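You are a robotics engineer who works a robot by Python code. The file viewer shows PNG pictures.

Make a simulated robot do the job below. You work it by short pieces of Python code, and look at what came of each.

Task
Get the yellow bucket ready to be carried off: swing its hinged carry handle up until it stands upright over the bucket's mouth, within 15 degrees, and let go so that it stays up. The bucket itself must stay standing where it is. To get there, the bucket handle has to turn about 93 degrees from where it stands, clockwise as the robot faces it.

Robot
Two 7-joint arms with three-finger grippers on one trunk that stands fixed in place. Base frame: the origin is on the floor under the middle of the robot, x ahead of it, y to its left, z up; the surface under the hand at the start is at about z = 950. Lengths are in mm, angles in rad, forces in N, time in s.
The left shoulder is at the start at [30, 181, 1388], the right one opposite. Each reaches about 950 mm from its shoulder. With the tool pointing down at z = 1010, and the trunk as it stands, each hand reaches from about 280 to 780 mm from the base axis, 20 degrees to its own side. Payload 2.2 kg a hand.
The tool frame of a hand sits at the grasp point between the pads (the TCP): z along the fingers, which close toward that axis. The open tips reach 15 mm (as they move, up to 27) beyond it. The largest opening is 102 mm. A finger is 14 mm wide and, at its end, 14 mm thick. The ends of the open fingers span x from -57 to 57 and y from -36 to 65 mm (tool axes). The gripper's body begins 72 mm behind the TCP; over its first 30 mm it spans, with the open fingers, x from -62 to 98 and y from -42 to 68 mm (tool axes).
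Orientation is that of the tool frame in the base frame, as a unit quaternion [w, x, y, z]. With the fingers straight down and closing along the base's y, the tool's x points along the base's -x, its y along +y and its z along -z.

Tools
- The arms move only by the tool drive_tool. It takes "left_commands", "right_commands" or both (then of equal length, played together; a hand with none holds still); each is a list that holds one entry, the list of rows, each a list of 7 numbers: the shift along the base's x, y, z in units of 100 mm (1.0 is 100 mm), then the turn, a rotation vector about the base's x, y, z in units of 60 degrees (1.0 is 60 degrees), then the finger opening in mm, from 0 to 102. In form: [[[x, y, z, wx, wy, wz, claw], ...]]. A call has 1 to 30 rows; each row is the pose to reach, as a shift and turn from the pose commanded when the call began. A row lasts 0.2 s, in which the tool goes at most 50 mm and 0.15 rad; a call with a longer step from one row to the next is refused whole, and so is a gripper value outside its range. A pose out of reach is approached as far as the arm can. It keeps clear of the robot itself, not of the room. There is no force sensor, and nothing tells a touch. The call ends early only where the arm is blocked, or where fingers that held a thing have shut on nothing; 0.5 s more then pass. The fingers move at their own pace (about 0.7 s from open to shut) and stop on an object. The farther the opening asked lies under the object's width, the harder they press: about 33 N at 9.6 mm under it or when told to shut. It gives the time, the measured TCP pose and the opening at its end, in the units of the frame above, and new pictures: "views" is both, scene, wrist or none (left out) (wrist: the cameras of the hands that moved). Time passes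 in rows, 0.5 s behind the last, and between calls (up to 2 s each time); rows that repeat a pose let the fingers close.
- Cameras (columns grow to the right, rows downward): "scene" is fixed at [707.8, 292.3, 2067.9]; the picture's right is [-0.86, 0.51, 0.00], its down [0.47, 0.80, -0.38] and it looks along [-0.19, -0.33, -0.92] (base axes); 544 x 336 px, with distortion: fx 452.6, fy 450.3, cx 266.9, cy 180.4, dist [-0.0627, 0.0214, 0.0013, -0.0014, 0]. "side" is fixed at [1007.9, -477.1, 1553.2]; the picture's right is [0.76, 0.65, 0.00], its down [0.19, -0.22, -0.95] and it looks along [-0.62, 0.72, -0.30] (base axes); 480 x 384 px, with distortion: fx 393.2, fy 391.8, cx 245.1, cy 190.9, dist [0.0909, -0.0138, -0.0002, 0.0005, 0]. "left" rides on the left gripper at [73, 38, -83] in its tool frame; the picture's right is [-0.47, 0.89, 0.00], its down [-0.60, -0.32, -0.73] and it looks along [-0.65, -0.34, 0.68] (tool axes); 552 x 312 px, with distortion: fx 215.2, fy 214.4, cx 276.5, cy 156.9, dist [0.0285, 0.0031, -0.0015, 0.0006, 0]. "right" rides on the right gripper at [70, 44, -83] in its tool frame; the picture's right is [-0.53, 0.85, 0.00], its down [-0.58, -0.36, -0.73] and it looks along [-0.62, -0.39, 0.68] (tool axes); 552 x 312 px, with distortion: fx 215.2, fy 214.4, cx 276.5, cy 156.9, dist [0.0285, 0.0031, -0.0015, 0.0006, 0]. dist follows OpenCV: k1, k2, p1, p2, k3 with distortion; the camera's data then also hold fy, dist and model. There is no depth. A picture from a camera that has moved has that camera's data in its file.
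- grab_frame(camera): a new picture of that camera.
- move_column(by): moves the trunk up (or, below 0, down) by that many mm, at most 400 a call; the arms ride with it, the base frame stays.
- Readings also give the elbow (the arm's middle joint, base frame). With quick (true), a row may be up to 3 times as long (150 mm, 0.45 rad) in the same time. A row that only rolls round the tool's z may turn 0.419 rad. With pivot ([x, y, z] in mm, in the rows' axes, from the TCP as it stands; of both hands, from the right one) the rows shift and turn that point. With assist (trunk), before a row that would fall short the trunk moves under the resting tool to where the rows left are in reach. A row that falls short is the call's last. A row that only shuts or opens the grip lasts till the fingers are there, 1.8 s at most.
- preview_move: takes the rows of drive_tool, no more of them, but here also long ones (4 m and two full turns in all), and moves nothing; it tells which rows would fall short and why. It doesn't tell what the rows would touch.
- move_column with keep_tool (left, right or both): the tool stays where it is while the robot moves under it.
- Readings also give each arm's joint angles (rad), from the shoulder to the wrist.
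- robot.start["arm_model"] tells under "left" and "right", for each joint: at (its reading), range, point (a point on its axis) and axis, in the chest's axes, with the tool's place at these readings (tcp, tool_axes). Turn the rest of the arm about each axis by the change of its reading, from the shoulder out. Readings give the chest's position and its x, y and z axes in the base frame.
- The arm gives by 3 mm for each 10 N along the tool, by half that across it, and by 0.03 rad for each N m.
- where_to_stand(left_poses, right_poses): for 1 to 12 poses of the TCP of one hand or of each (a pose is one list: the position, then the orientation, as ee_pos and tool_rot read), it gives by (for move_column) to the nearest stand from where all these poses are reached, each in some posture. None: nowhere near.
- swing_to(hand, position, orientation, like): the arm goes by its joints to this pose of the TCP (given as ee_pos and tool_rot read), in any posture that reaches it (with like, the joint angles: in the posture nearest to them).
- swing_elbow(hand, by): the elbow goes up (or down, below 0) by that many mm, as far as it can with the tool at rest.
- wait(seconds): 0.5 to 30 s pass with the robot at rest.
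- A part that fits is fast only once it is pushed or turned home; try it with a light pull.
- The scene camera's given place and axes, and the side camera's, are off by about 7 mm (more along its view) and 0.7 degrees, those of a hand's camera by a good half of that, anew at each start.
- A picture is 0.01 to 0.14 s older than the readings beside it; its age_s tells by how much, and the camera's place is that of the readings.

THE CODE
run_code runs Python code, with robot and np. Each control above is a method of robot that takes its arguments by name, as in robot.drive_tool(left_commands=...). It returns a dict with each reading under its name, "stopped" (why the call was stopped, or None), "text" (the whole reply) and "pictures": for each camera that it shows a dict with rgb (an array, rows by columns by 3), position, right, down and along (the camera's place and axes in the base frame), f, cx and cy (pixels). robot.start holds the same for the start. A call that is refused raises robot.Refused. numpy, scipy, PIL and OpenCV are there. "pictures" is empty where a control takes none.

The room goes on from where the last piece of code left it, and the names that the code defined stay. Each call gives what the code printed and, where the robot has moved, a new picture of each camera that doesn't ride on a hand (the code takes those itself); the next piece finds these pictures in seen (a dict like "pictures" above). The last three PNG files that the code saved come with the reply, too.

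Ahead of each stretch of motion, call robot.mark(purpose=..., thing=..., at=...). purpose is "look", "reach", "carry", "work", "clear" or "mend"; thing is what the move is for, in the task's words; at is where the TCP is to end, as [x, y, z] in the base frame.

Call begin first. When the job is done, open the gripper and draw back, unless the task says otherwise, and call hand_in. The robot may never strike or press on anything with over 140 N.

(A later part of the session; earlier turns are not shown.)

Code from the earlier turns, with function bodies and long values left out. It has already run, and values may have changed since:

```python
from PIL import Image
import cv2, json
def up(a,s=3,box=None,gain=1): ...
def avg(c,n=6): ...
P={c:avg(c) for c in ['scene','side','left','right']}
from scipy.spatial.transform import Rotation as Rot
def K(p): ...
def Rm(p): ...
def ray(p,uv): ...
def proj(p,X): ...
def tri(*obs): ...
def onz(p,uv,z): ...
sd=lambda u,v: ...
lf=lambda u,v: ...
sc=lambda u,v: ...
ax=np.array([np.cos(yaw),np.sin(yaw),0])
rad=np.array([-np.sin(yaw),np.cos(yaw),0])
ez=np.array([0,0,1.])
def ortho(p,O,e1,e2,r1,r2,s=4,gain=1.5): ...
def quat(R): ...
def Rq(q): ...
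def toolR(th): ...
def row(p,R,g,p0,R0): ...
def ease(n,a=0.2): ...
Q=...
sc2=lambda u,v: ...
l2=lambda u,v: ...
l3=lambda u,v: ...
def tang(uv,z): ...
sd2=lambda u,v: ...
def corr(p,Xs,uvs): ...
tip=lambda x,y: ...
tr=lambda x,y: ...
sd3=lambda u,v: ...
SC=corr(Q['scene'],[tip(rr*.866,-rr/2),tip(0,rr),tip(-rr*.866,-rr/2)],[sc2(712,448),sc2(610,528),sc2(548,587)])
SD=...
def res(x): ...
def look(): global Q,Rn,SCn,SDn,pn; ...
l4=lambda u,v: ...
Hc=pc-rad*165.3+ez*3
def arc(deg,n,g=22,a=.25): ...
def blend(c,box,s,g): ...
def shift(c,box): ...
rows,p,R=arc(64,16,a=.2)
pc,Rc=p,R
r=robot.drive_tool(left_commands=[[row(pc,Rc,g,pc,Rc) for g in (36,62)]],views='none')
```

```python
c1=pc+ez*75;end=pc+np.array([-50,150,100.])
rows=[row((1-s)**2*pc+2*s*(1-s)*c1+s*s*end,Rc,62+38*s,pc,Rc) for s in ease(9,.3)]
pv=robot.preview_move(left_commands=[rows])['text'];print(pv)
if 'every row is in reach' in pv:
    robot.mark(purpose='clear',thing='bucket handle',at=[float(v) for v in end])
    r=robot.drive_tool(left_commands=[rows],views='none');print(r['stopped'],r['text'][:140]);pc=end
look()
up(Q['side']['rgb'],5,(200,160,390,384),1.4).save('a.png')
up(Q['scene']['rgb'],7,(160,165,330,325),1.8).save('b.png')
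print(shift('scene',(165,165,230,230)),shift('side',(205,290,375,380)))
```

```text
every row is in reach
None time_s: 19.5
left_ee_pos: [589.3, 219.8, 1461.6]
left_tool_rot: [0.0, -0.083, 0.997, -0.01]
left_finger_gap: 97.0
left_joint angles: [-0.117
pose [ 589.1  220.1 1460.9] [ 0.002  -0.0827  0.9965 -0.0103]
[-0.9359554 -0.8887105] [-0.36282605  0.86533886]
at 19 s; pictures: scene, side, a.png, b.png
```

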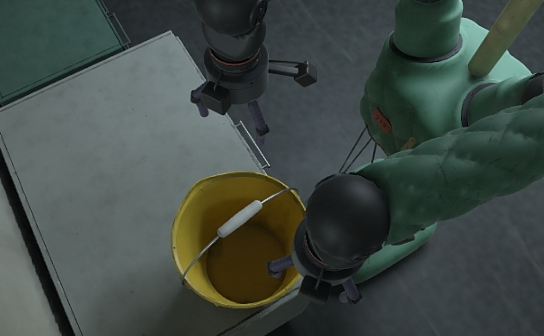

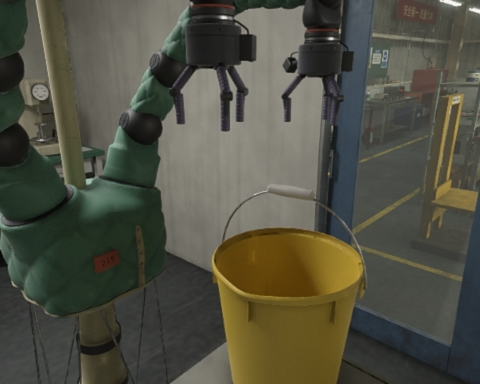

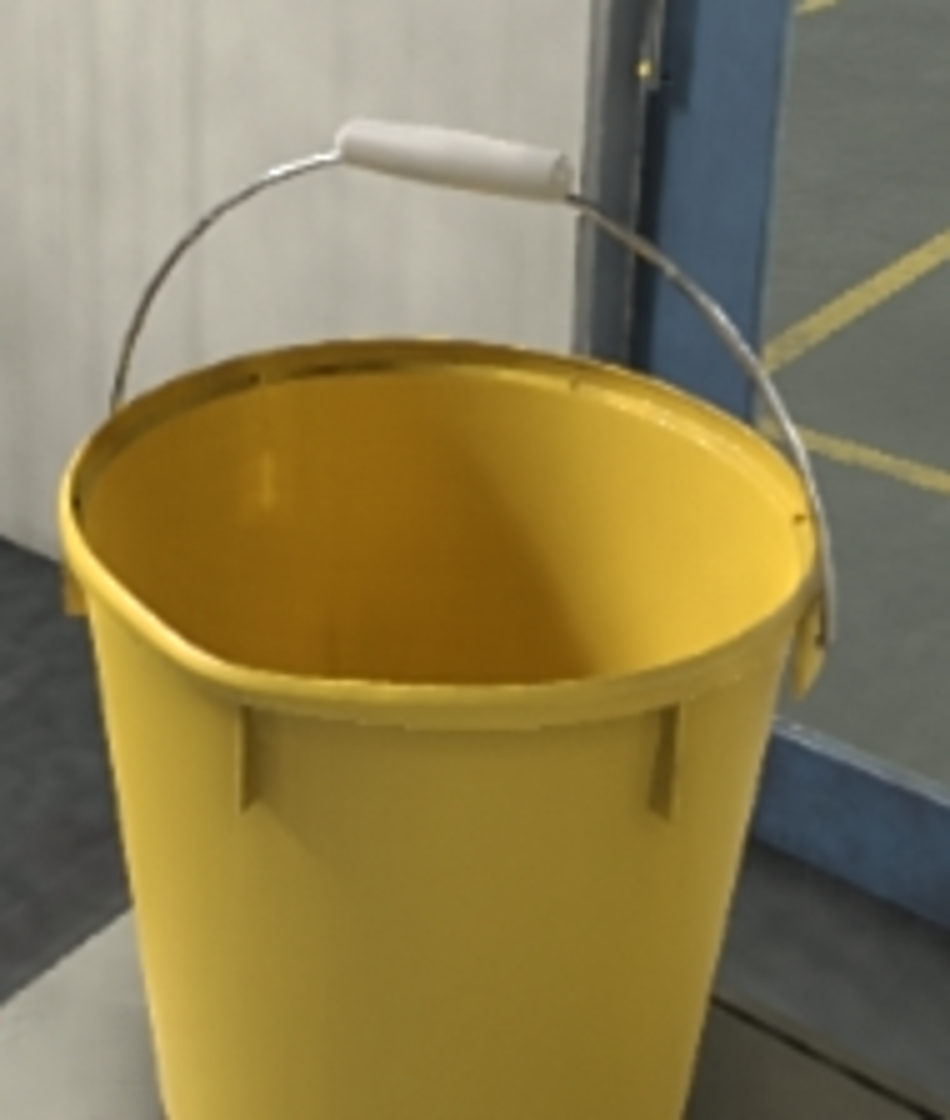

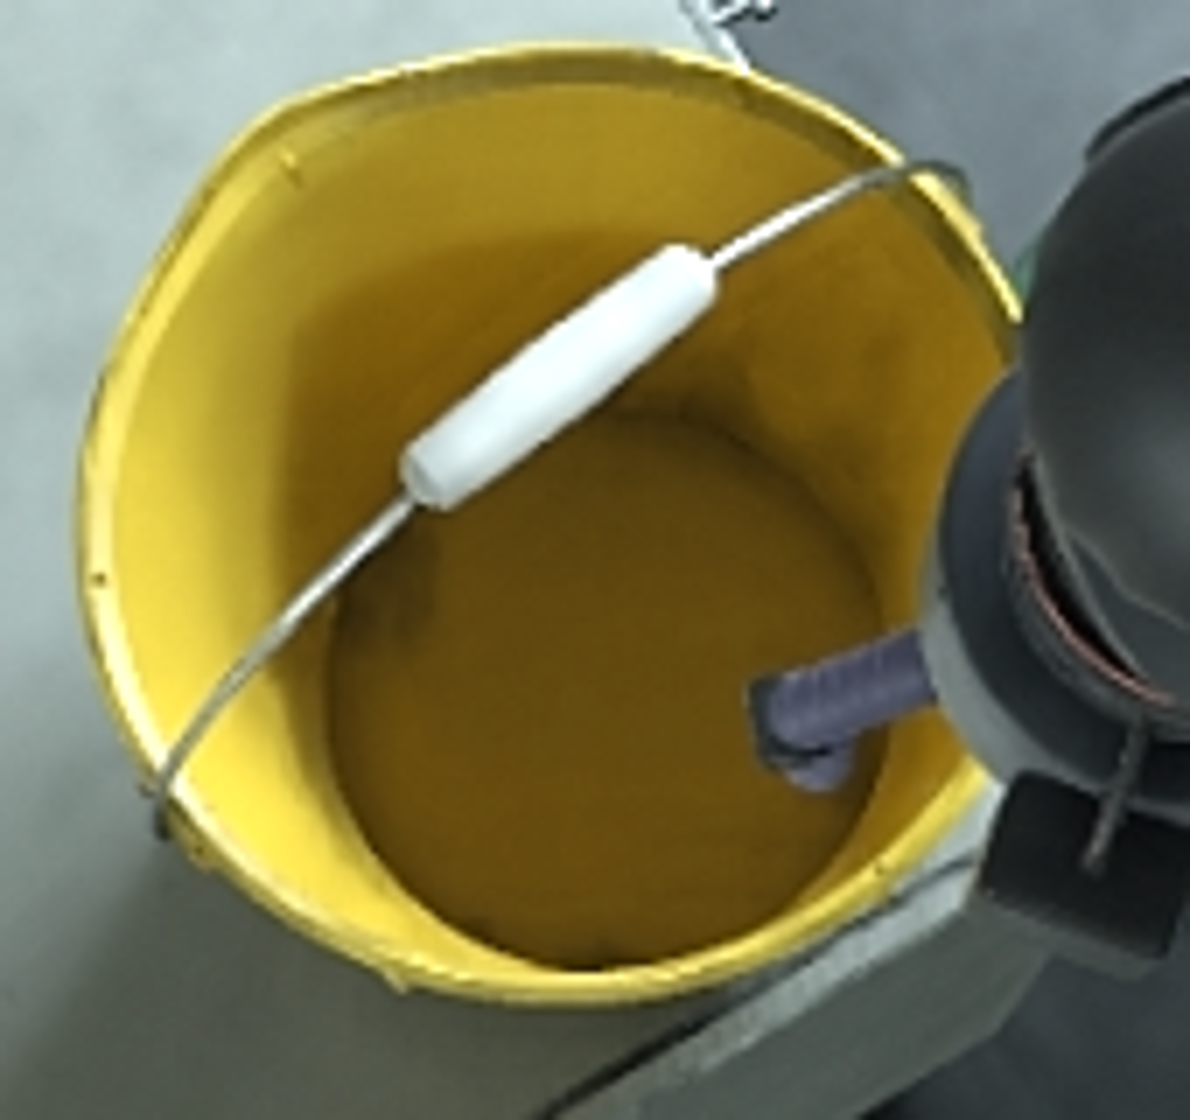

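```python
s5=lambda u,v:(200+u/5-.5,160+v/5-.5)
a=tri((SC,sc(695,265)),(SD,s5(342,142)));b=tri((SC,sc(422,482)),(SD,s5(563,175)));h=tri((SC,sc(161,835)),(SD,s5(826,642)))
print(a,b,h)
g=(a[0]+b[0])/2-h[0];print('deg from upright',np.degrees(np.arctan2(g@rad,g[2])))
```

```text
(array([ 592.3,   66.9, 1338.3]), [2.0, 2.0]) (array([ 675.7,   82.2, 1340.4]), [1.6, 1.6]) (array([ 778.6,   92.2, 1195.9]), [0.7, 0.7])
deg from upright 2.3751090313707888
at 19 s; pictures: none, as the robot has not moved
```

Request:
hand_in()

```text
Handed in.
```

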